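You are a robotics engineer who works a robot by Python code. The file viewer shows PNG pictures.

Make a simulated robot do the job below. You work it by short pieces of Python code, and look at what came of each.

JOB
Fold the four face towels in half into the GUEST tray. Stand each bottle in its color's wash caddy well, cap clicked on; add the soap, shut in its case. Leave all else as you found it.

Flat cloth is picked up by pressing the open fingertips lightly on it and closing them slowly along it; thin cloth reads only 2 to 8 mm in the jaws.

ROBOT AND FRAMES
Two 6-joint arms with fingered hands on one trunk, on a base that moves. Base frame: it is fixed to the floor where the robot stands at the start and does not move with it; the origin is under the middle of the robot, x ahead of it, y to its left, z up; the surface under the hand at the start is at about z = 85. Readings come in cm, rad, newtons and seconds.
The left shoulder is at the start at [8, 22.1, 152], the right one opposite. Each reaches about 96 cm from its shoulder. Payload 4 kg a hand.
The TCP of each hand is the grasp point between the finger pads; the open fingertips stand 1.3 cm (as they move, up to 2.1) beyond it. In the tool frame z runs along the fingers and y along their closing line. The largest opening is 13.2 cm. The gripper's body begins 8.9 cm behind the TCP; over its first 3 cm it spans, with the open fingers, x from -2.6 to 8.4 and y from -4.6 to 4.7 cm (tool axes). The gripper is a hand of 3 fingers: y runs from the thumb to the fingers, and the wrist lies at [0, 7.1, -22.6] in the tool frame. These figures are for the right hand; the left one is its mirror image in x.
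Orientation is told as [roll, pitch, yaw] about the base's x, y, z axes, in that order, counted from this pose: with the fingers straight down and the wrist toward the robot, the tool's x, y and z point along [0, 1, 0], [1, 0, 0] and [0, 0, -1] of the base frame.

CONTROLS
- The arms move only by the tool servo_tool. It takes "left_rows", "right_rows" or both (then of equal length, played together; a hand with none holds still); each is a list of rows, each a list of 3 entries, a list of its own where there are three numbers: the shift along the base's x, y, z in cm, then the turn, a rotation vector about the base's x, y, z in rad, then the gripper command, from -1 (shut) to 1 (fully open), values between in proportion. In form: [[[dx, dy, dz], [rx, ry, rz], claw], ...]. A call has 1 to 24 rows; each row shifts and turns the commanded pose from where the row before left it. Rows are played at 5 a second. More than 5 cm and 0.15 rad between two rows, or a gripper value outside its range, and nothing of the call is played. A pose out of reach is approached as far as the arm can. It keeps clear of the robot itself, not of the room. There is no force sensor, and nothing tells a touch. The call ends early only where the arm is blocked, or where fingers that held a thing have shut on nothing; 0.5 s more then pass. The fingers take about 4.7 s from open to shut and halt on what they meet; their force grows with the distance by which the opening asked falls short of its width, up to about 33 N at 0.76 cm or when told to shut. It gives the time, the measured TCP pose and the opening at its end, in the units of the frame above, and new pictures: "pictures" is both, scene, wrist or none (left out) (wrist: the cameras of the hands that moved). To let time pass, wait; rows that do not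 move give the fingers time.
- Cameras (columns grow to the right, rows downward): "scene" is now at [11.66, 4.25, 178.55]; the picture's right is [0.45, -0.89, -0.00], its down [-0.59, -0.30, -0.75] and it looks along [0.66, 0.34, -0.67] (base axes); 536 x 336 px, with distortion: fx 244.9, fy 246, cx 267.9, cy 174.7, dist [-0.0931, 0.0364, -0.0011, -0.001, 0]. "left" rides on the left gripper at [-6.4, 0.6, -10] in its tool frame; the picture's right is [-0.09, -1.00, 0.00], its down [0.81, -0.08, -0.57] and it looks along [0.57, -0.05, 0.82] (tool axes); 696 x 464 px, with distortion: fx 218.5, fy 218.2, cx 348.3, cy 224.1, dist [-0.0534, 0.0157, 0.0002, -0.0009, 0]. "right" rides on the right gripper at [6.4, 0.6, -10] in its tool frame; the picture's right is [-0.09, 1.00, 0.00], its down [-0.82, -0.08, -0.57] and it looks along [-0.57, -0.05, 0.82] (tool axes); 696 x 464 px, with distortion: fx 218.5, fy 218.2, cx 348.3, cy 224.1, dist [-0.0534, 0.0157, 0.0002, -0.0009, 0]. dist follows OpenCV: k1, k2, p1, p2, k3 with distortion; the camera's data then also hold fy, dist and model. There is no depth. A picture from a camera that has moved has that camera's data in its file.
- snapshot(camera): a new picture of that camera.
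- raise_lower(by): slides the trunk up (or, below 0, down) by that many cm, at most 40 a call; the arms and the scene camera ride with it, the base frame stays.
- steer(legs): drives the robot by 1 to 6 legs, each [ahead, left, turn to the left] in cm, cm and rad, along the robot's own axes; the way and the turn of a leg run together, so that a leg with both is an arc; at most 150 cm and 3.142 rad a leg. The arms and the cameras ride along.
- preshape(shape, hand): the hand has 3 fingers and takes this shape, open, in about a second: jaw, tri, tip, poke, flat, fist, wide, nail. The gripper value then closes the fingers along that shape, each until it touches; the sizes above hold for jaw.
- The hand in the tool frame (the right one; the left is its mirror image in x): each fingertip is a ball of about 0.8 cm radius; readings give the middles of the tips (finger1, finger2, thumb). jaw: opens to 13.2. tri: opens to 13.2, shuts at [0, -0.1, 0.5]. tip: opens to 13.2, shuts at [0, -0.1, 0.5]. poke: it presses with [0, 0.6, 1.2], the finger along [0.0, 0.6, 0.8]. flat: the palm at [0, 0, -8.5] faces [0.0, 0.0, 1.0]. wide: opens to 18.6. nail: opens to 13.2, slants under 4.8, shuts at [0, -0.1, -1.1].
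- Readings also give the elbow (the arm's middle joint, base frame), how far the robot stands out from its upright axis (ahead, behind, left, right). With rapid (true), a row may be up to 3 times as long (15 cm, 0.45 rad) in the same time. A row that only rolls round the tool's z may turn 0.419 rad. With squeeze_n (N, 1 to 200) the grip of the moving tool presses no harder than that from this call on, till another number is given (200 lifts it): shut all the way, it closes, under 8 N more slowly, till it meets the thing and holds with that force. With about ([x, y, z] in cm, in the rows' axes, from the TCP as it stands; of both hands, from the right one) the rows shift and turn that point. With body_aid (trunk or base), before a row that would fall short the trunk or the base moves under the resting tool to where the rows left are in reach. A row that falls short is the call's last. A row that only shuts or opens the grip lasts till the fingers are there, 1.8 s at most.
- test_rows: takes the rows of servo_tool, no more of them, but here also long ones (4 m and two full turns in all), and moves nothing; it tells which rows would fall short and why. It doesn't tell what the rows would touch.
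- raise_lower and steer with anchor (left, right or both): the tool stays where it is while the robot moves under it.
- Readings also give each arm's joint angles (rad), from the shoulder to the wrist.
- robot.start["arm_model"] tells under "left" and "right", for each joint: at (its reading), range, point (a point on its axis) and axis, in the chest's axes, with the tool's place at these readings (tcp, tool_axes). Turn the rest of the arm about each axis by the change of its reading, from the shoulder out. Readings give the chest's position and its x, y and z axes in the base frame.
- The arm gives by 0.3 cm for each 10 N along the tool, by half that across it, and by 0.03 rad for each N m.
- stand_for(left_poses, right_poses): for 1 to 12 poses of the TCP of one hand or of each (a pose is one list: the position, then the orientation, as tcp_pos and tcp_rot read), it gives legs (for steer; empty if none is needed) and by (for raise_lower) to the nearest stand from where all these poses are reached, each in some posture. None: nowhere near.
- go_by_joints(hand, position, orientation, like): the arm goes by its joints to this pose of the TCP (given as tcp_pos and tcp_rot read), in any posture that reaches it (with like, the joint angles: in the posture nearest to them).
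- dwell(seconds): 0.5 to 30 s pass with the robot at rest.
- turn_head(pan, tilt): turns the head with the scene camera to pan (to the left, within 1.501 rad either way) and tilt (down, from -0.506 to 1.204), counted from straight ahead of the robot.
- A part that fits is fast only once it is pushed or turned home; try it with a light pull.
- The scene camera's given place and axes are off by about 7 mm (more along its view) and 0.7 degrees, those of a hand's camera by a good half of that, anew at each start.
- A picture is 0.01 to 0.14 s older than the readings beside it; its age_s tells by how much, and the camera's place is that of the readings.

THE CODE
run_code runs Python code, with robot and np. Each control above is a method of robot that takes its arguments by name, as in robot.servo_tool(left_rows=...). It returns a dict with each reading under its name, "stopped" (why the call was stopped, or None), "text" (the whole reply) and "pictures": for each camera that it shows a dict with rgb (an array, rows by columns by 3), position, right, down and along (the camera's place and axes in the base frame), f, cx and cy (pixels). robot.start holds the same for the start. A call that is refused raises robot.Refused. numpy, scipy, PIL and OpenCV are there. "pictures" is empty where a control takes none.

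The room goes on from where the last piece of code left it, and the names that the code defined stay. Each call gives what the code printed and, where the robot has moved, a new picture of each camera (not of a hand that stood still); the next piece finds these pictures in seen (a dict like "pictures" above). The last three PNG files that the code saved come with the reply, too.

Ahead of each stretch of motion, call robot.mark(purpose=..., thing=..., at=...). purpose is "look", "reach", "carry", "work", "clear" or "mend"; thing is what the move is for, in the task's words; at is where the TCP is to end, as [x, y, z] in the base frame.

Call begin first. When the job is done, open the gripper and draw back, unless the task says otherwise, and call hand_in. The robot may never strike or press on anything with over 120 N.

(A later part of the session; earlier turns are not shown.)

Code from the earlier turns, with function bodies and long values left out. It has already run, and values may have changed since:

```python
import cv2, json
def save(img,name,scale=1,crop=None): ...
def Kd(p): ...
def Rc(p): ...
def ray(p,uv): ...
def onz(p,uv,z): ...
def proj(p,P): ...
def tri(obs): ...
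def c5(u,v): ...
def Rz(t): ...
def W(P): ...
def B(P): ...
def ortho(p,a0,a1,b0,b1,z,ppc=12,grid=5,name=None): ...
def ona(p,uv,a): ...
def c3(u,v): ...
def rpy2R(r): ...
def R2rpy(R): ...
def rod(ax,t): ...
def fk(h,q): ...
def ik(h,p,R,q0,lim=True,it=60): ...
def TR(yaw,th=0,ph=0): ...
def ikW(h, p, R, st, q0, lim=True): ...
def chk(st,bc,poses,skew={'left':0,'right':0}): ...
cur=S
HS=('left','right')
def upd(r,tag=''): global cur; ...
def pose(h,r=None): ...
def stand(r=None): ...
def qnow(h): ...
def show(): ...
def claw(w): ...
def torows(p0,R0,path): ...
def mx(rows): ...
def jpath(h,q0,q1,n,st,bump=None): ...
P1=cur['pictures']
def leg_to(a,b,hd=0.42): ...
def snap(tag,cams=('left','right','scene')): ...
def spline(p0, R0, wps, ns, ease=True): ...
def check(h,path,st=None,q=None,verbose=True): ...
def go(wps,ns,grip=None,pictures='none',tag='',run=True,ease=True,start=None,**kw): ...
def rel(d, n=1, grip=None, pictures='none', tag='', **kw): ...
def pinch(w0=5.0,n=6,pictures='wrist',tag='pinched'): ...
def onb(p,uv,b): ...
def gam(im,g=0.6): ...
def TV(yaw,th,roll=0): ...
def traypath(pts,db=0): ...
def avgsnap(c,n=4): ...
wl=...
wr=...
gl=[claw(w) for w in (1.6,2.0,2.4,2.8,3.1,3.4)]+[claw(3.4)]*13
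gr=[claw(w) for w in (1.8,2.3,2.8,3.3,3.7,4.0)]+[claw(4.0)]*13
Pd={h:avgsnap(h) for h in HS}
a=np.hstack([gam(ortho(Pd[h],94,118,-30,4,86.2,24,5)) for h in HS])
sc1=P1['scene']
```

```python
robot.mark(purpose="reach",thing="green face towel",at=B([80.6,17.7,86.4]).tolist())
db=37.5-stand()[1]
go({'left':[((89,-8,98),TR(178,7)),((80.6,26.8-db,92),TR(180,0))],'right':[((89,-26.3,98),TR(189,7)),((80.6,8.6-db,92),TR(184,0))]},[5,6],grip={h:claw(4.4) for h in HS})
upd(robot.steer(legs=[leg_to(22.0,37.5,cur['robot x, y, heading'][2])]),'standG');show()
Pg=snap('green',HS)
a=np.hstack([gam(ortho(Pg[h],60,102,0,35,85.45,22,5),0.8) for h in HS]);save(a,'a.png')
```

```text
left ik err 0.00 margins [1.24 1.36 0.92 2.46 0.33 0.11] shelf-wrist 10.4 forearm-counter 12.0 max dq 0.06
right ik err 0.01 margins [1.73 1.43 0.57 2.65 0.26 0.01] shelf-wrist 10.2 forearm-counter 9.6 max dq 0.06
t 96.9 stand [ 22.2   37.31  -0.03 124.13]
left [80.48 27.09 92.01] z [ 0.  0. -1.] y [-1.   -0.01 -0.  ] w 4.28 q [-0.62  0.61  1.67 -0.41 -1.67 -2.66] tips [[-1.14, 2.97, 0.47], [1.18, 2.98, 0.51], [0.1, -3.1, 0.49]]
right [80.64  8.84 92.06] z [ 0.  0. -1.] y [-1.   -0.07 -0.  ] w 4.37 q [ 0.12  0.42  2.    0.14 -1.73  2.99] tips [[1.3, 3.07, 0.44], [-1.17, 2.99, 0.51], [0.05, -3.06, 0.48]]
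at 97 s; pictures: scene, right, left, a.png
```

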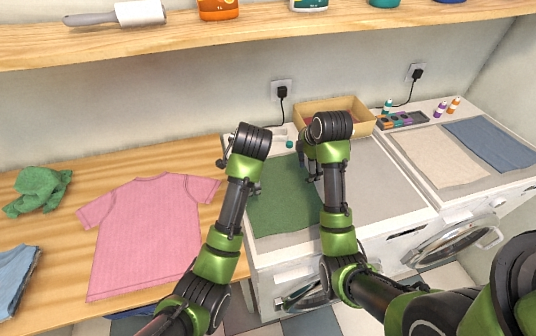

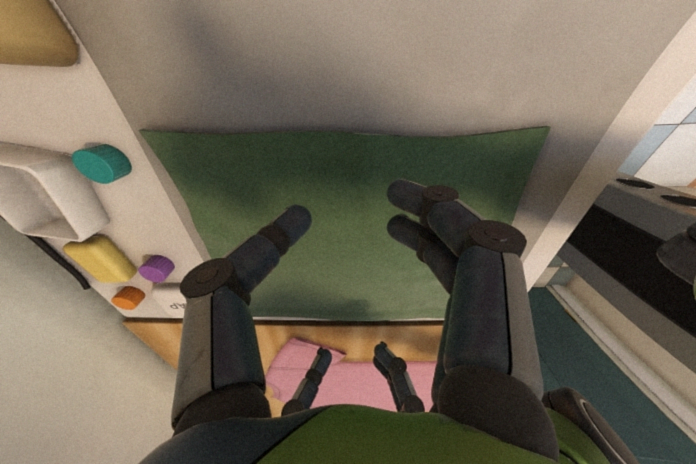

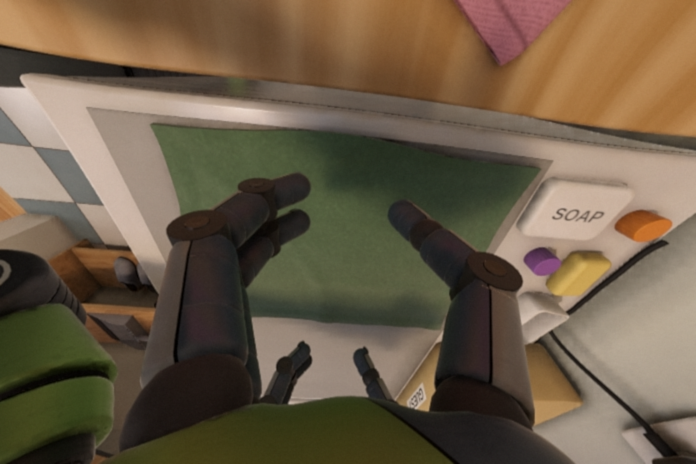

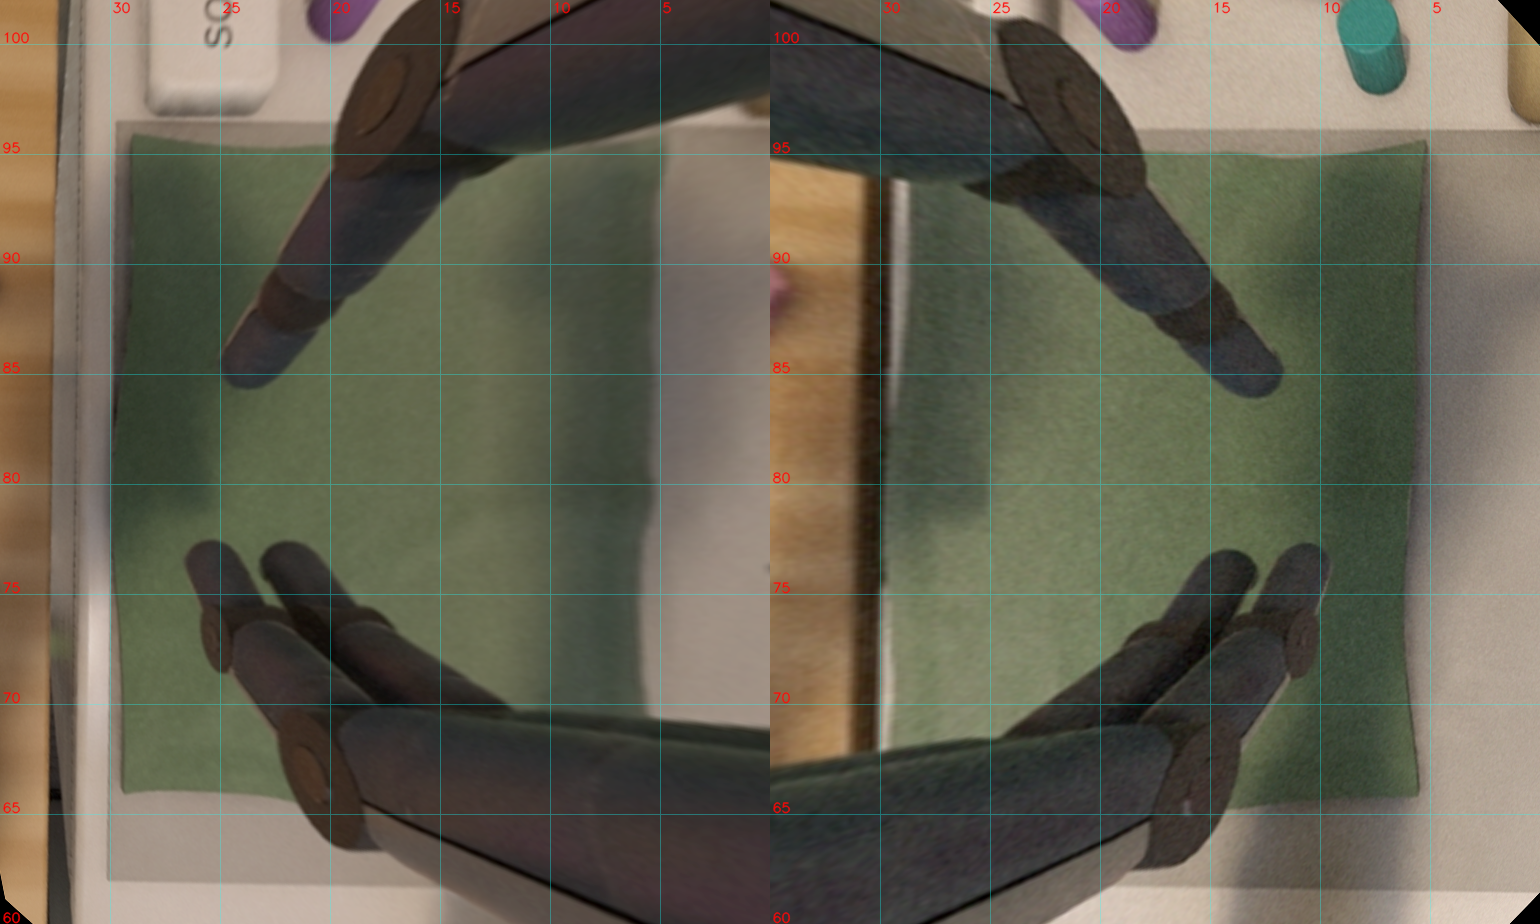

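```python
def down_pinch(PL,YW,z=86.4,w0=4.4,tag=''):
    go({h:[((*PL[h],88.3),TR(YW[h],-1)),((*PL[h],z),TR(YW[h],-1))] for h in HS},[3,4],grip={h:claw(w0) for h in HS})
    print('touch z',[round(pose(h)[0][2],2) for h in HS])
    pinch(w0,5,'wrist',tag);show()
    Pp=cur['pictures']
    save(np.hstack([gam(cv2.resize(Pp[h]['rgb'][110:380,250:450],None,fx=4,fy=4,interpolation=cv2.INTER_CUBIC)) for h in HS]),'a.png')
    return Pp
PL={'left':(80.65,26.8),'right':(80.55,9.0)};YW={'left':180,'right':185}
Pp=down_pinch(PL,YW,tag='pinchG')
save(np.hstack([gam(ortho(Pp[h],60,102,0,35,85.45,22,5),0.8) for h in HS]),'b.png')
```

```text
left ik err 0.01 margins [1.25 1.56 0.91 2.46 0.34 0.35] shelf-wrist 22.7 forearm-counter 11.3 max dq 0.03
right ik err 0.01 margins [1.74 1.49 0.57 2.71 0.28 0.02] shelf-wrist 22.6 forearm-counter 10.0 max dq 0.03
touch z [np.float64(86.73), np.float64(86.78)]
t 100.2 stand [ 22.2   37.32  -0.03 124.13]
left [80.61 26.75 86.47] z [-0.02 -0.   -1.  ] y [-1.   -0.    0.02] w 1.51 q [-0.61  0.55  1.58 -0.39 -1.56 -2.61] tips [[-1.21, 0.89, 0.17], [1.22, 0.91, 0.1], [-0.02, -0.49, -0.23]]
right [80.5   8.93 86.59] z [-0.02 -0.   -1.  ] y [-1.   -0.08  0.02] w 1.51 q [ 0.12  0.34  1.94  0.14 -1.61  2.96] tips [[1.26, 0.92, 0.13], [-1.22, 0.94, 0.18], [0.0, -0.36, -0.25]]
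at 100 s; pictures: scene, right, left, a.png, b.png
```

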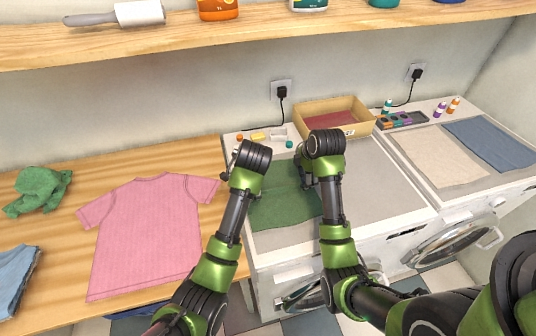

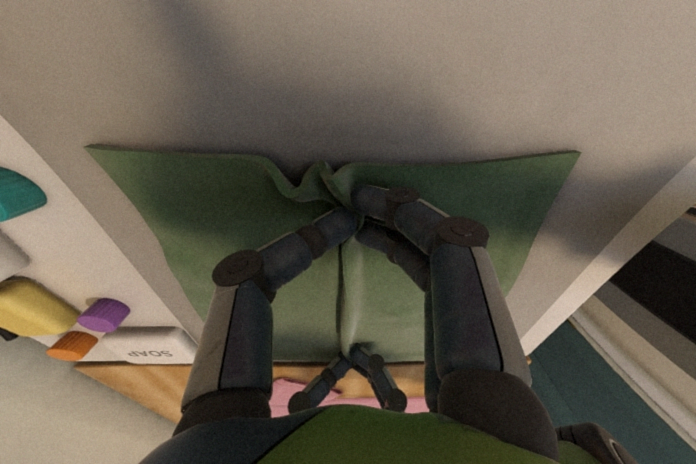

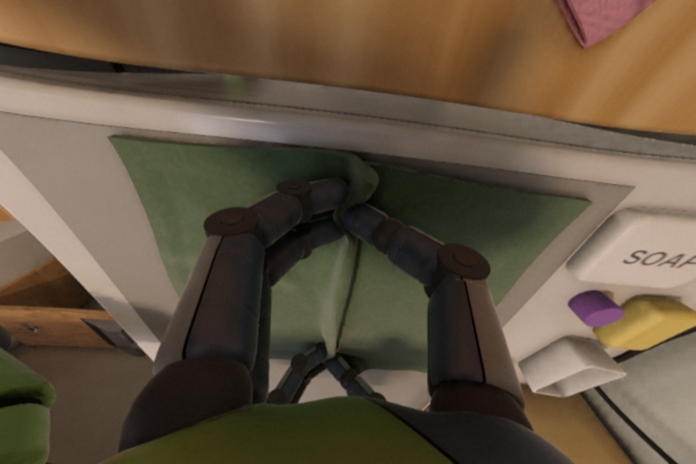

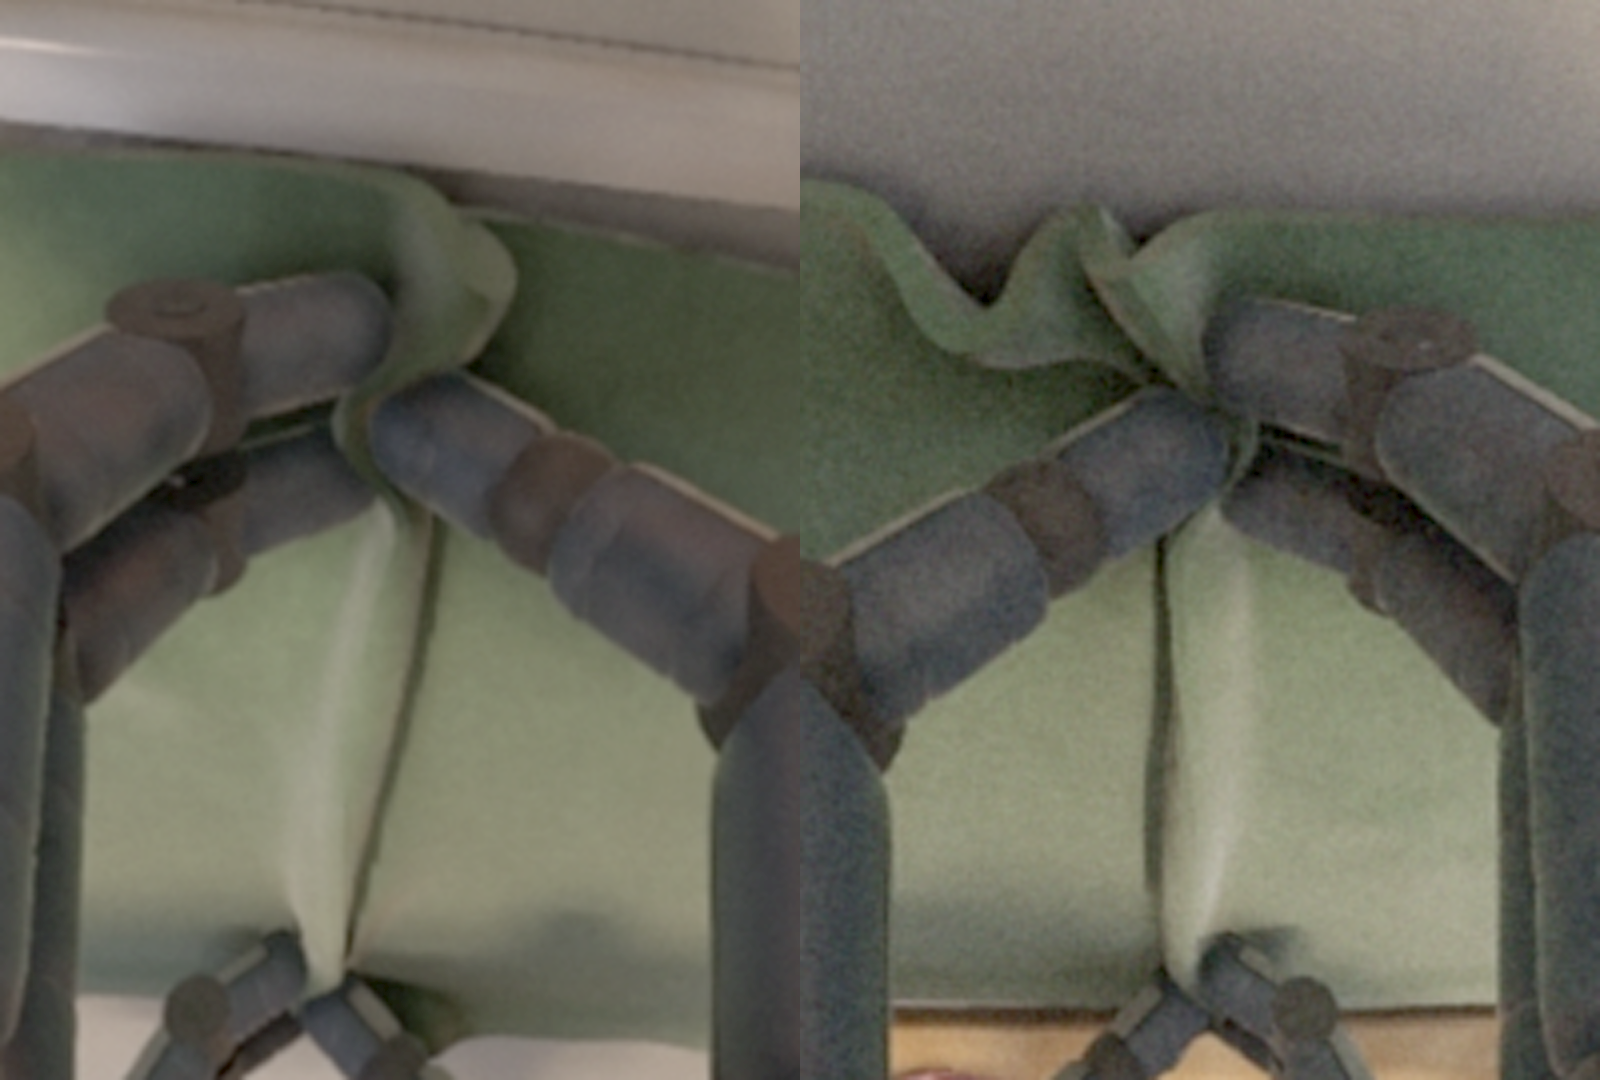

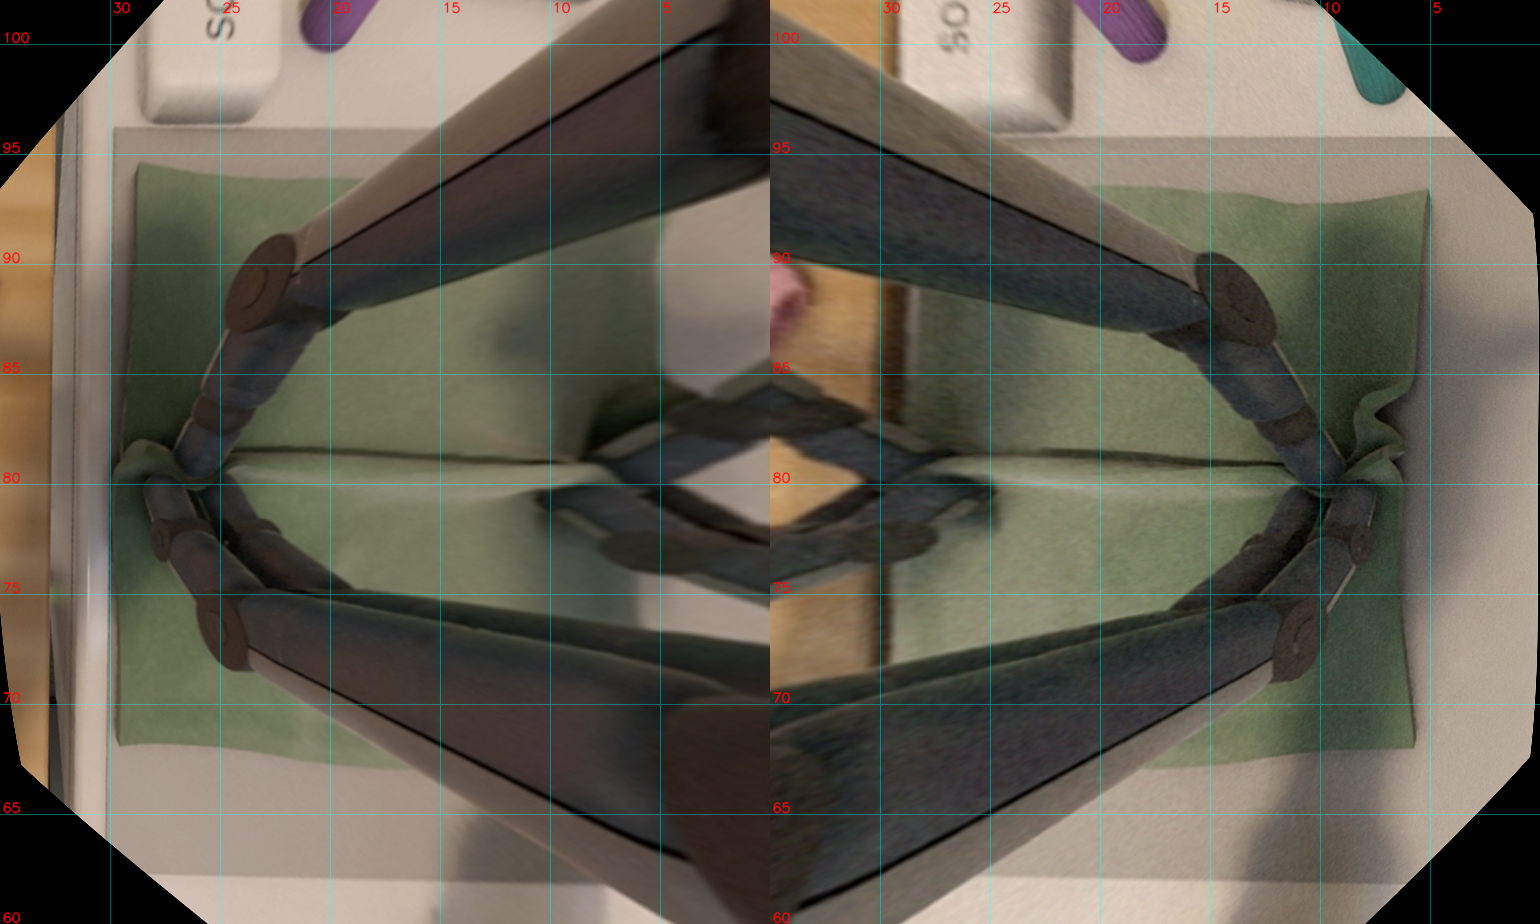

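```python
robot.mark(purpose="work",thing="green face towel",at=B([85,17.9,102.5]).tolist())
go({'left':[((80.7,26.8,91),TR(180,1)),((85,26.8,102.5),TV(-4,14,1))],'right':[((80.6,9.0,91),TR(187,1)),((85,9.0,102.5),TV(2,14,7))]},[4,7])
robot.mark(purpose="carry",thing="green face towel",at=B([110,-13.4,90.3]).tolist())
upd(robot.steer(legs=[leg_to(22.0,5.8,cur['robot x, y, heading'][2])]),'standT');show()
Pp=snap('hangG')
save(np.hstack([gam(cv2.resize(Pp[h]['rgb'][60:380,230:470],None,fx=3.4,fy=3.4,interpolation=cv2.INTER_CUBIC)) for h in HS]),'a.png')
save(Pp['scene']['rgb'],'b.png',8,(200,100,360,220))
```

```text
left ik err 0.01 margins [1.24 1.43 0.83 2.39 0.35 0.23] shelf-wrist 19.8 forearm-counter 11.4 max dq 0.03
right ik err 0.01 margins [1.73 1.5  0.51 2.62 0.27 0.04] shelf-wrist 19.7 forearm-counter 9.6 max dq 0.04
t 106.3 stand [ 21.65   6.01  -0.03 124.13]
left [ 84.95  -4.66 102.48] z [ 0.24 -0.01 -0.97] y [-0.97  0.05 -0.24] w 1.24 q [-0.62  0.73  1.74 -0.47 -1.6  -2.78] tips [[-1.2, 0.93, 0.25], [1.19, 0.86, 0.18], [-0.04, -0.46, -0.04]]
right [ 84.95 -22.39 102.32] z [ 0.24  0.01 -0.97] y [-0.96 -0.15 -0.24] w 1.2 q [ 0.13  0.58  2.06  0.24 -1.71  2.96] tips [[1.2, 0.74, 0.38], [-1.15, 0.91, 0.26], [0.02, -0.47, -0.24]]
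at 107 s; pictures: scene, right, left, a.png, b.png
```

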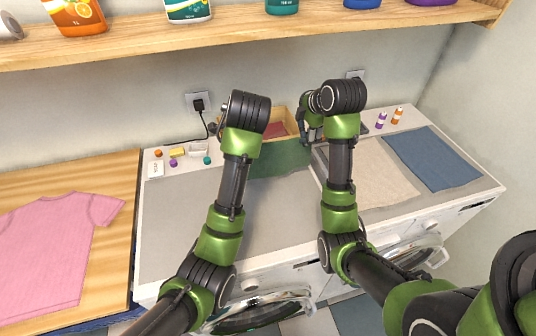

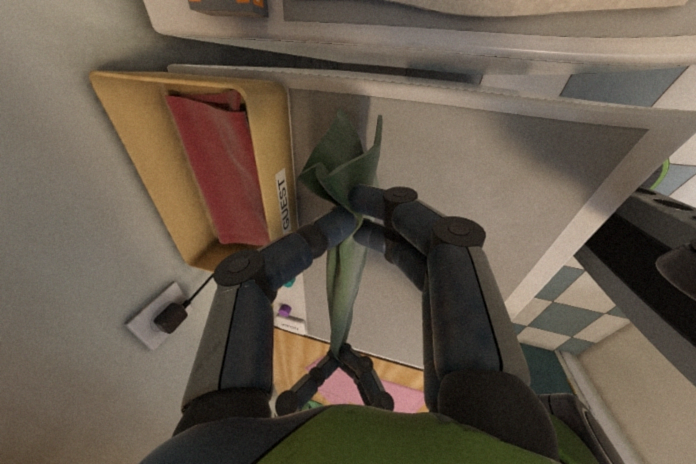

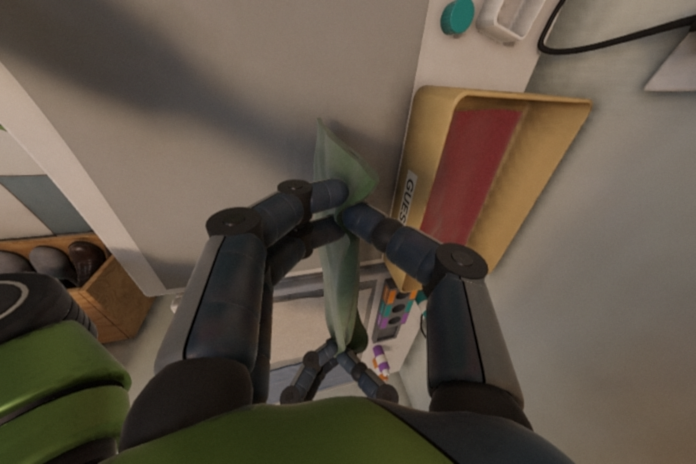

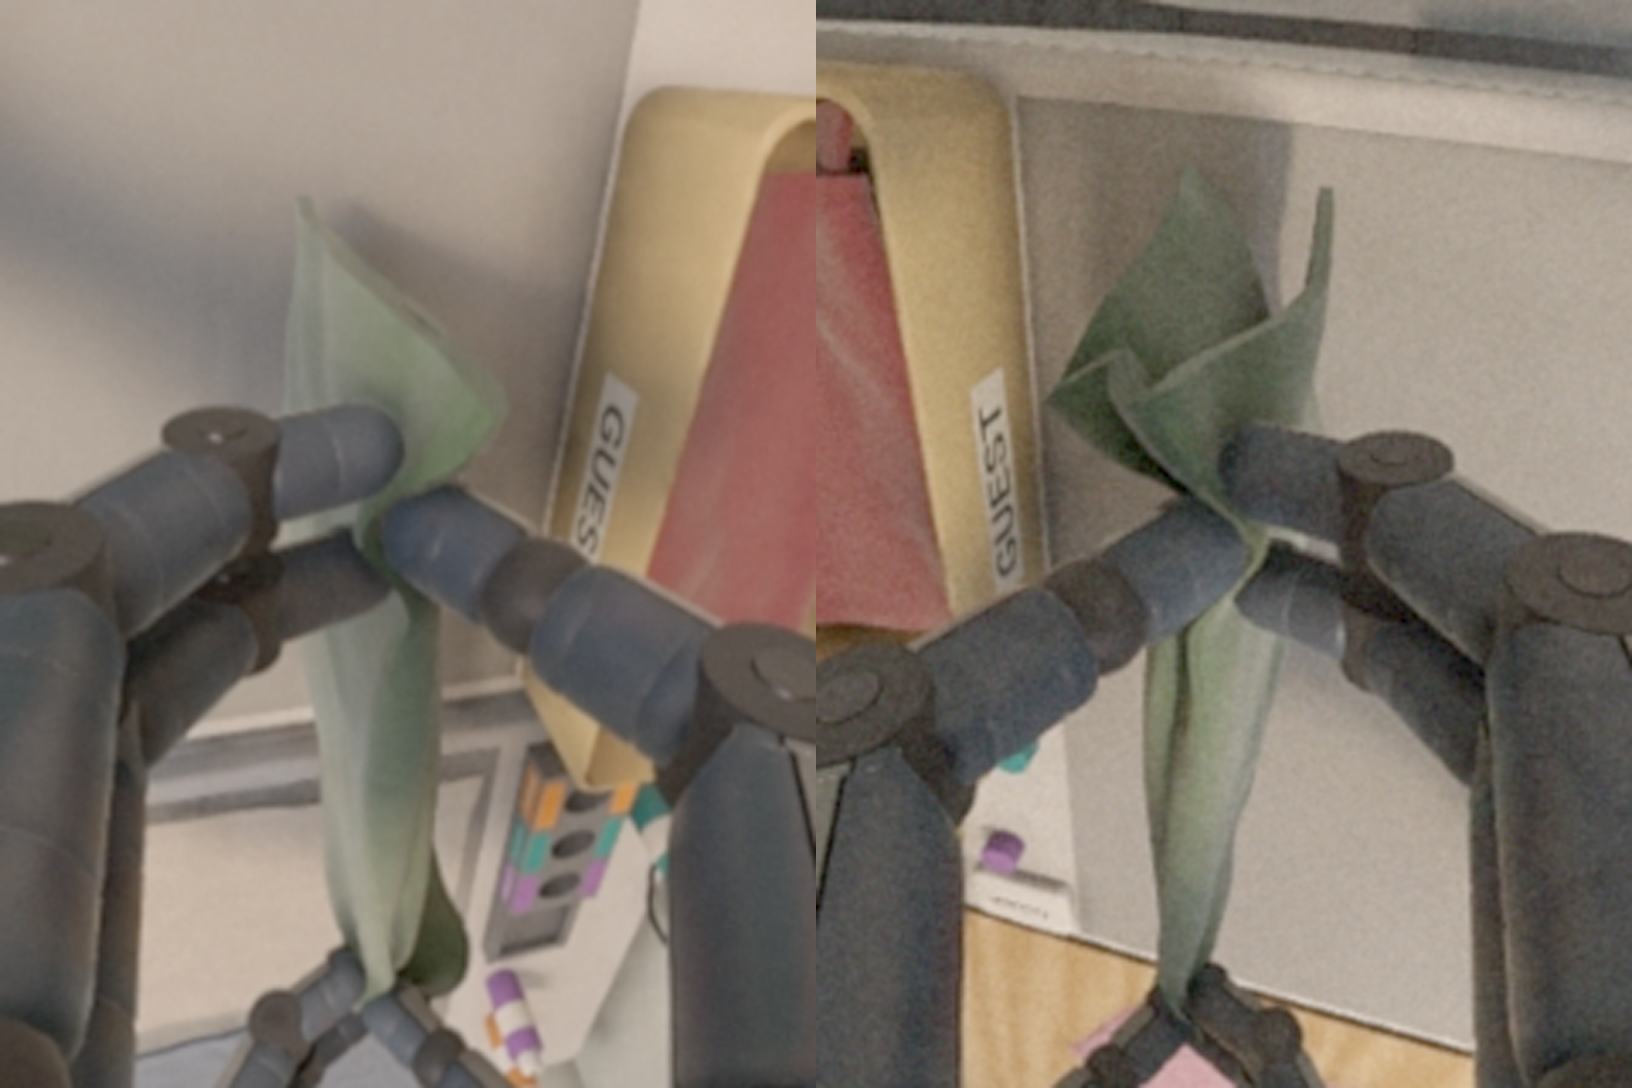

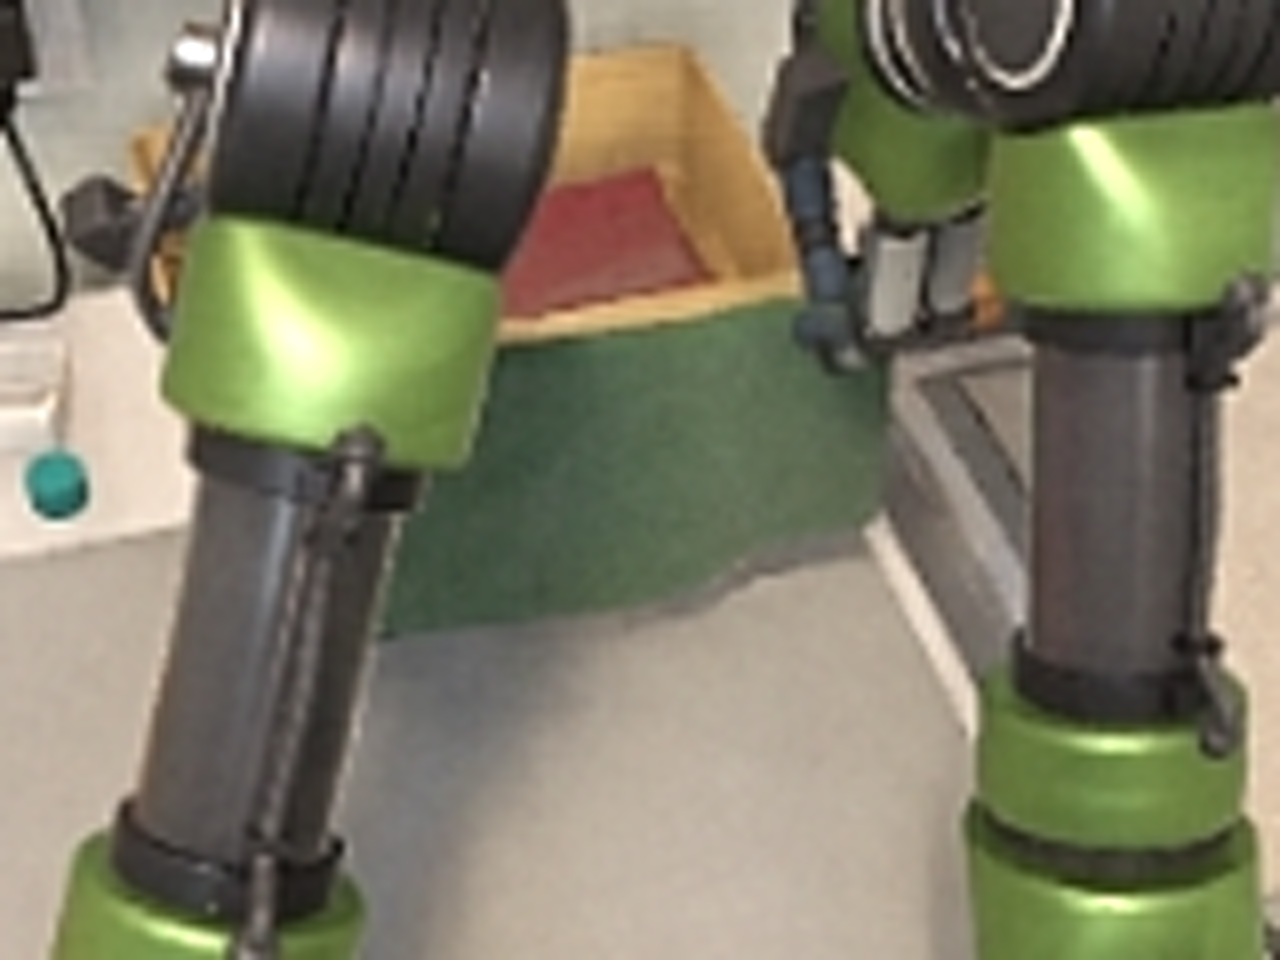

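```python
TB={'left':-4.5,'right':-22.3};TT={'left':(-8,2),'right':(2,7)}
go(traypath([(91,100.5,21),(98,97.5,28),(103.5,94.3,32),(107.5,91.6,35),(110.3,89.9,36)]),[3,4,4,4,5],pictures='both',tag='laidG');show()
Pd={h:avgsnap(h,3) for h in HS}
a=np.hstack([gam(ortho(Pd[h],94,118,-30,4,87,24,5)) for h in HS]);save(a,'a.png')
```

```text
left ik err 0.00 margins [1.26 1.16 0.56 1.99 0.46 0.22] shelf-wrist 16.7 forearm-counter 14.0 max dq 0.11
right ik err 0.00 margins [1.72 1.41 0.55 2.41 0.35 0.05] shelf-wrist 16.7 forearm-counter 10.4 max dq 0.11
t 111.9 stand [ 21.64   6.01  -0.03 124.13]
left [110.29  -4.59  89.87] z [ 0.58 -0.08 -0.81] y [-0.8   0.08 -0.59] w 1.2 q [-0.43  0.96  0.68 -0.83 -0.45 -2.25] tips [[-1.2, 0.93, 0.25], [1.19, 0.86, 0.18], [-0.04, -0.55, -0.09]]
right [110.34 -22.34  89.89] z [ 0.59  0.02 -0.81] y [-0.8  -0.15 -0.58] w 1.15 q [ 0.09  0.74  1.1   0.43 -0.56  2.63] tips [[1.2, 0.74, 0.38], [-1.2, 0.78, 0.23], [-0.04, -0.45, -0.11]]
at 112 s; pictures: scene, right, left, a.png
```

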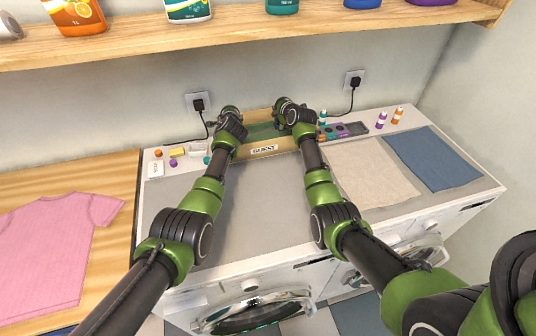

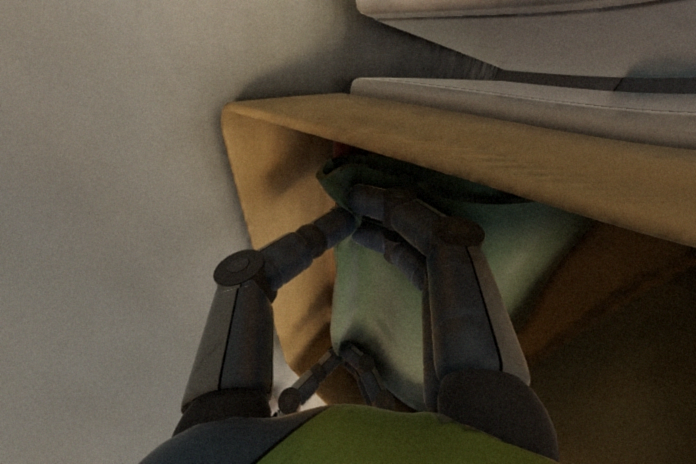

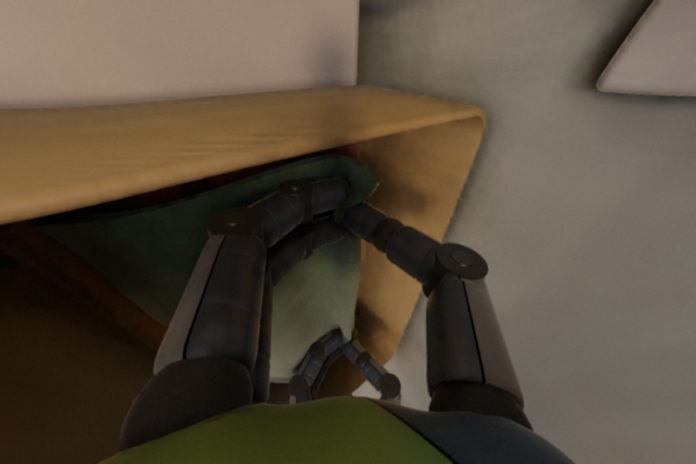

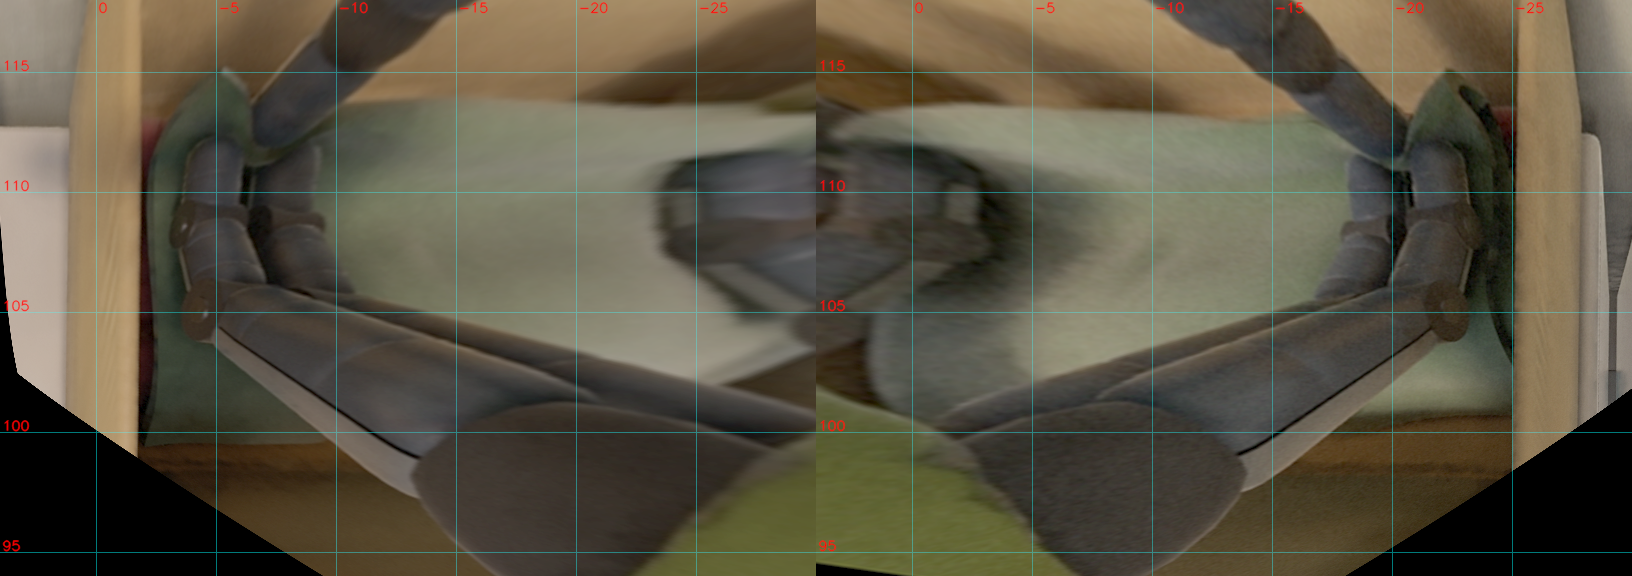

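```python
def release_tray(a,z,tag):
    g=[claw(w) for w in (1.7,2.2,2.7,3.2,3.7)]+[claw(4.4)]*9
    go(traypath([(a-0.5,z+0.4,36),(a-4,z+6.5,31),(97,101,18)]),[5,5,4],grip={h:g for h in HS},pictures='both',tag=tag);show()
    Pd={h:avgsnap(h,3) for h in HS}
    a=np.hstack([gam(ortho(Pd[h],94,118,-30,4,z-2.5,24,5)) for h in HS]);save(a,'a.png')
    save(np.hstack([gam(cv2.resize(Pd['left']['rgb'][60:320,300:520],None,fx=3.7,fy=3.7,interpolation=cv2.INTER_CUBIC)),gam(cv2.resize(Pd['right']['rgb'][60:320,180:400],None,fx=3.7,fy=3.7,interpolation=cv2.INTER_CUBIC))]),'b.png')
    return Pd
robot.mark(purpose="clear",thing="green face towel",at=B([97,-13.4,101]).tolist())
Pd=release_tray(110.3,89.9,'outG')
```

```text
left ik err 0.01 margins [1.37 1.16 0.56 1.98 0.75 0.22] shelf-wrist 10.9 forearm-counter 18.5 max dq 0.17
right ik err 0.00 margins [1.76 1.41 0.93 2.41 0.62 0.09] shelf-wrist 10.9 forearm-counter 13.9 max dq 0.17
t 116.5 stand [ 21.64   6.01  -0.03 124.13]
left [ 97.03  -4.42 101.  ] z [ 0.31 -0.04 -0.95] y [-0.95  0.1  -0.31] w 4.26 q [-0.5   0.87  1.36 -0.36 -1.27 -2.79] tips [[-1.19, 2.97, 0.56], [1.19, 2.95, 0.58], [0.02, -3.13, 0.51]]
right [ 96.96 -22.32 100.94] z [ 0.31  0.01 -0.95] y [-0.94 -0.15 -0.31] w 4.33 q [ 0.1   0.72  1.66  0.22 -1.38  2.92] tips [[1.26, 2.95, 0.51], [-1.21, 3.04, 0.54], [0.0, -3.09, 0.38]]
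at 117 s; pictures: scene, right, left, a.png, b.png
```

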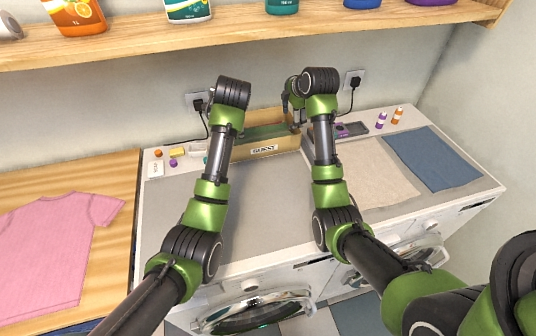

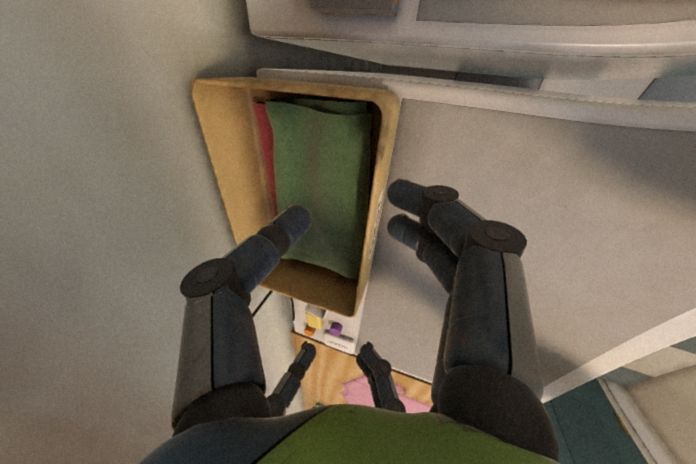

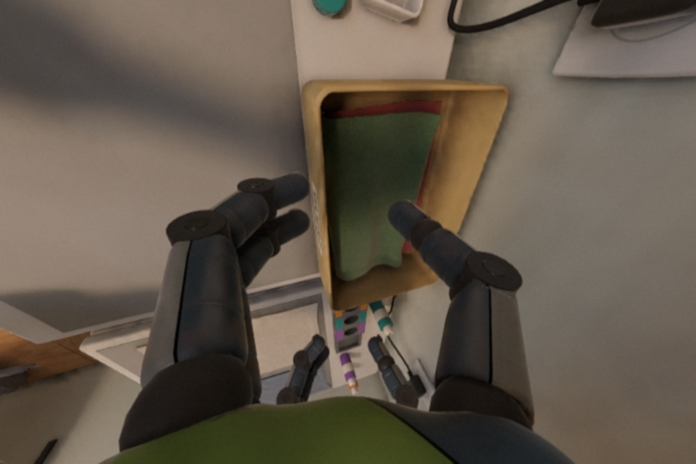

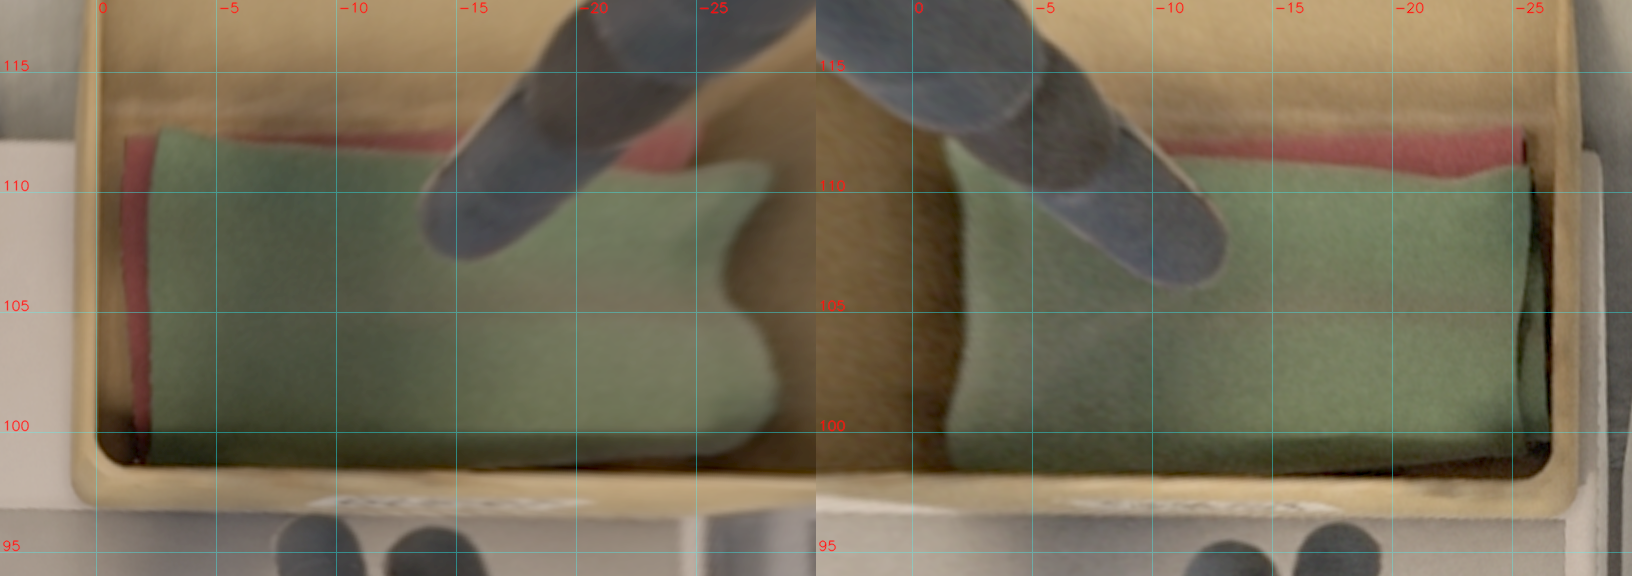

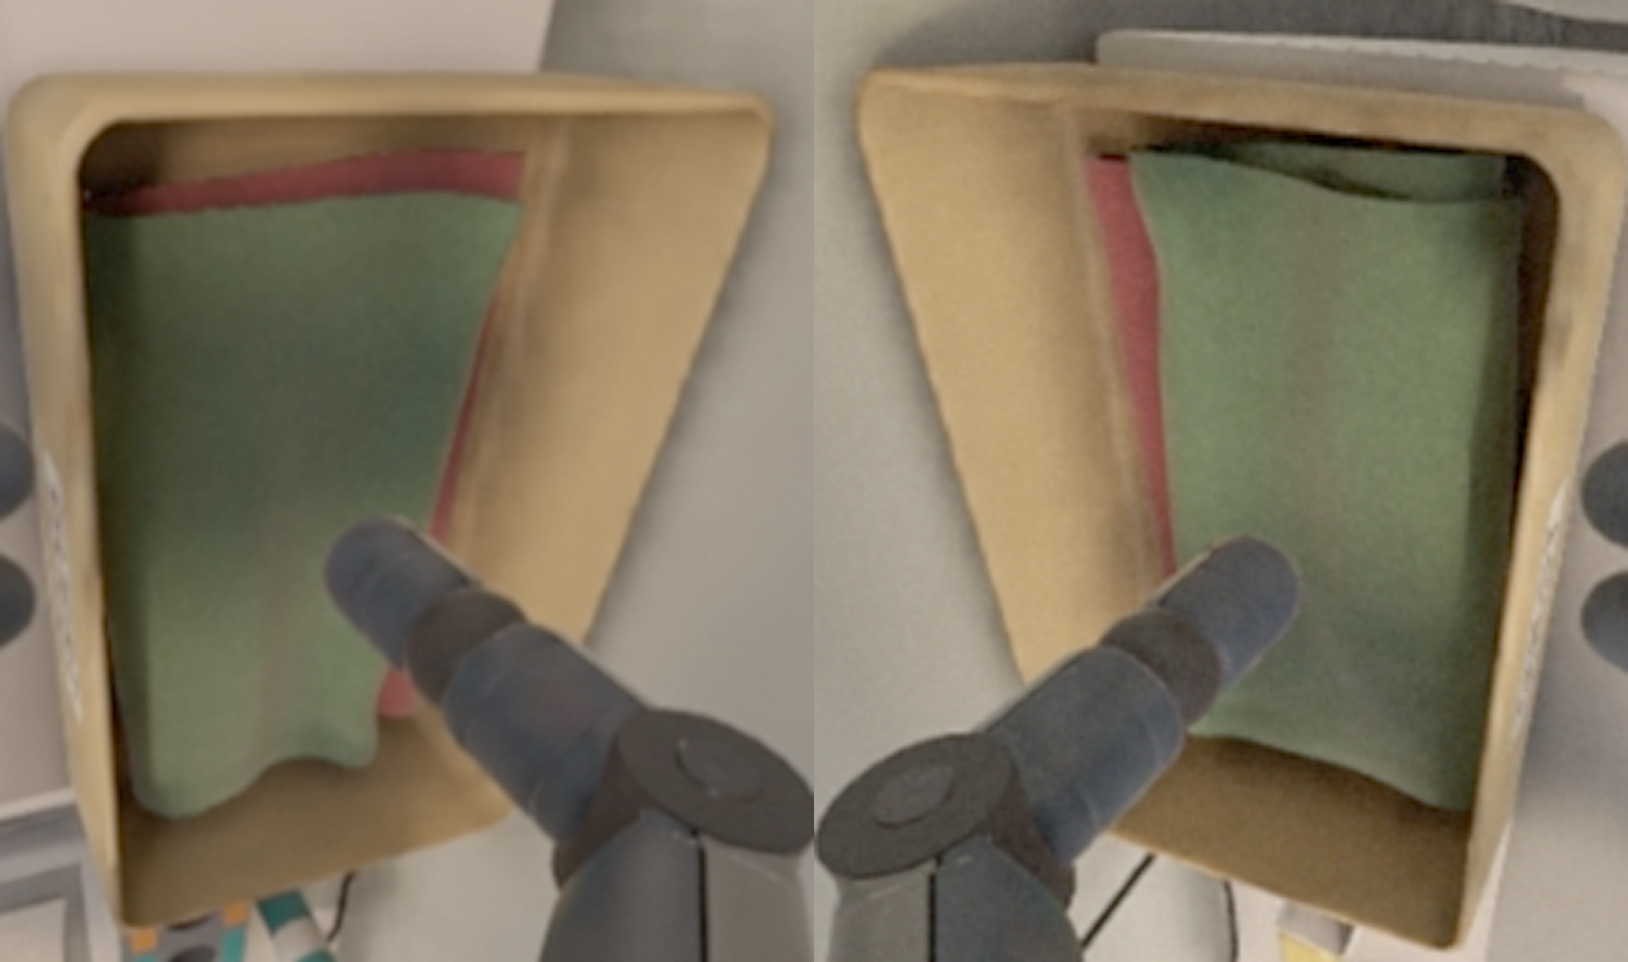

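```python
robot.mark(purpose="reach",thing="beige face towel",at=B([80,-46.6,86.4]).tolist())
db=-9-stand()[1]
go({'left':[((88,-12,98),TR(178,7)),((80.3,-37.7-db,92),TR(180,0))],'right':[((88,-30,98),TR(185,7)),((80.2,-55.5-db,92),TR(180,0))]},[5,7],grip={h:claw(4.4) for h in HS})
upd(robot.steer(legs=[leg_to(22.1,-9,cur['robot x, y, heading'][2])]),'standB');show()
Pg=snap('beige',HS)
a=np.hstack([gam(ortho(Pg[h],60,102,-65,-30,85.45,22,5),0.9) for h in HS]);save(a,'a.png')
```

```text
left ik err 0.00 margins [1.02 1.2  0.94 2.35 0.51 0.23] shelf-wrist 11.2 forearm-counter 18.5 max dq 0.06
right ik err 0.00 margins [1.38 1.44 0.76 2.54 0.31 0.09] shelf-wrist 11.3 forearm-counter 11.1 max dq 0.07
t 121.9 stand [ 22.33  -9.19  -0.03 124.13]
left [ 80.72 -37.67  92.  ] z [ 0. -0. -1.] y [-1.  0. -0.] w 4.26 q [-0.84  0.94  1.03 -0.52 -1.48 -2.35] tips [[-1.19, 2.97, 0.56], [1.19, 2.95, 0.58], [0.02, -3.13, 0.51]]
right [ 80.63 -55.43  91.99] z [-0.01  0.   -1.  ] y [-1.   -0.    0.01] w 4.33 q [ 0.47  0.53  1.8   0.32 -1.7   2.79] tips [[1.26, 2.95, 0.51], [-1.21, 3.04, 0.54], [0.0, -3.09, 0.38]]
at 122 s; pictures: scene, right, left, a.png
```

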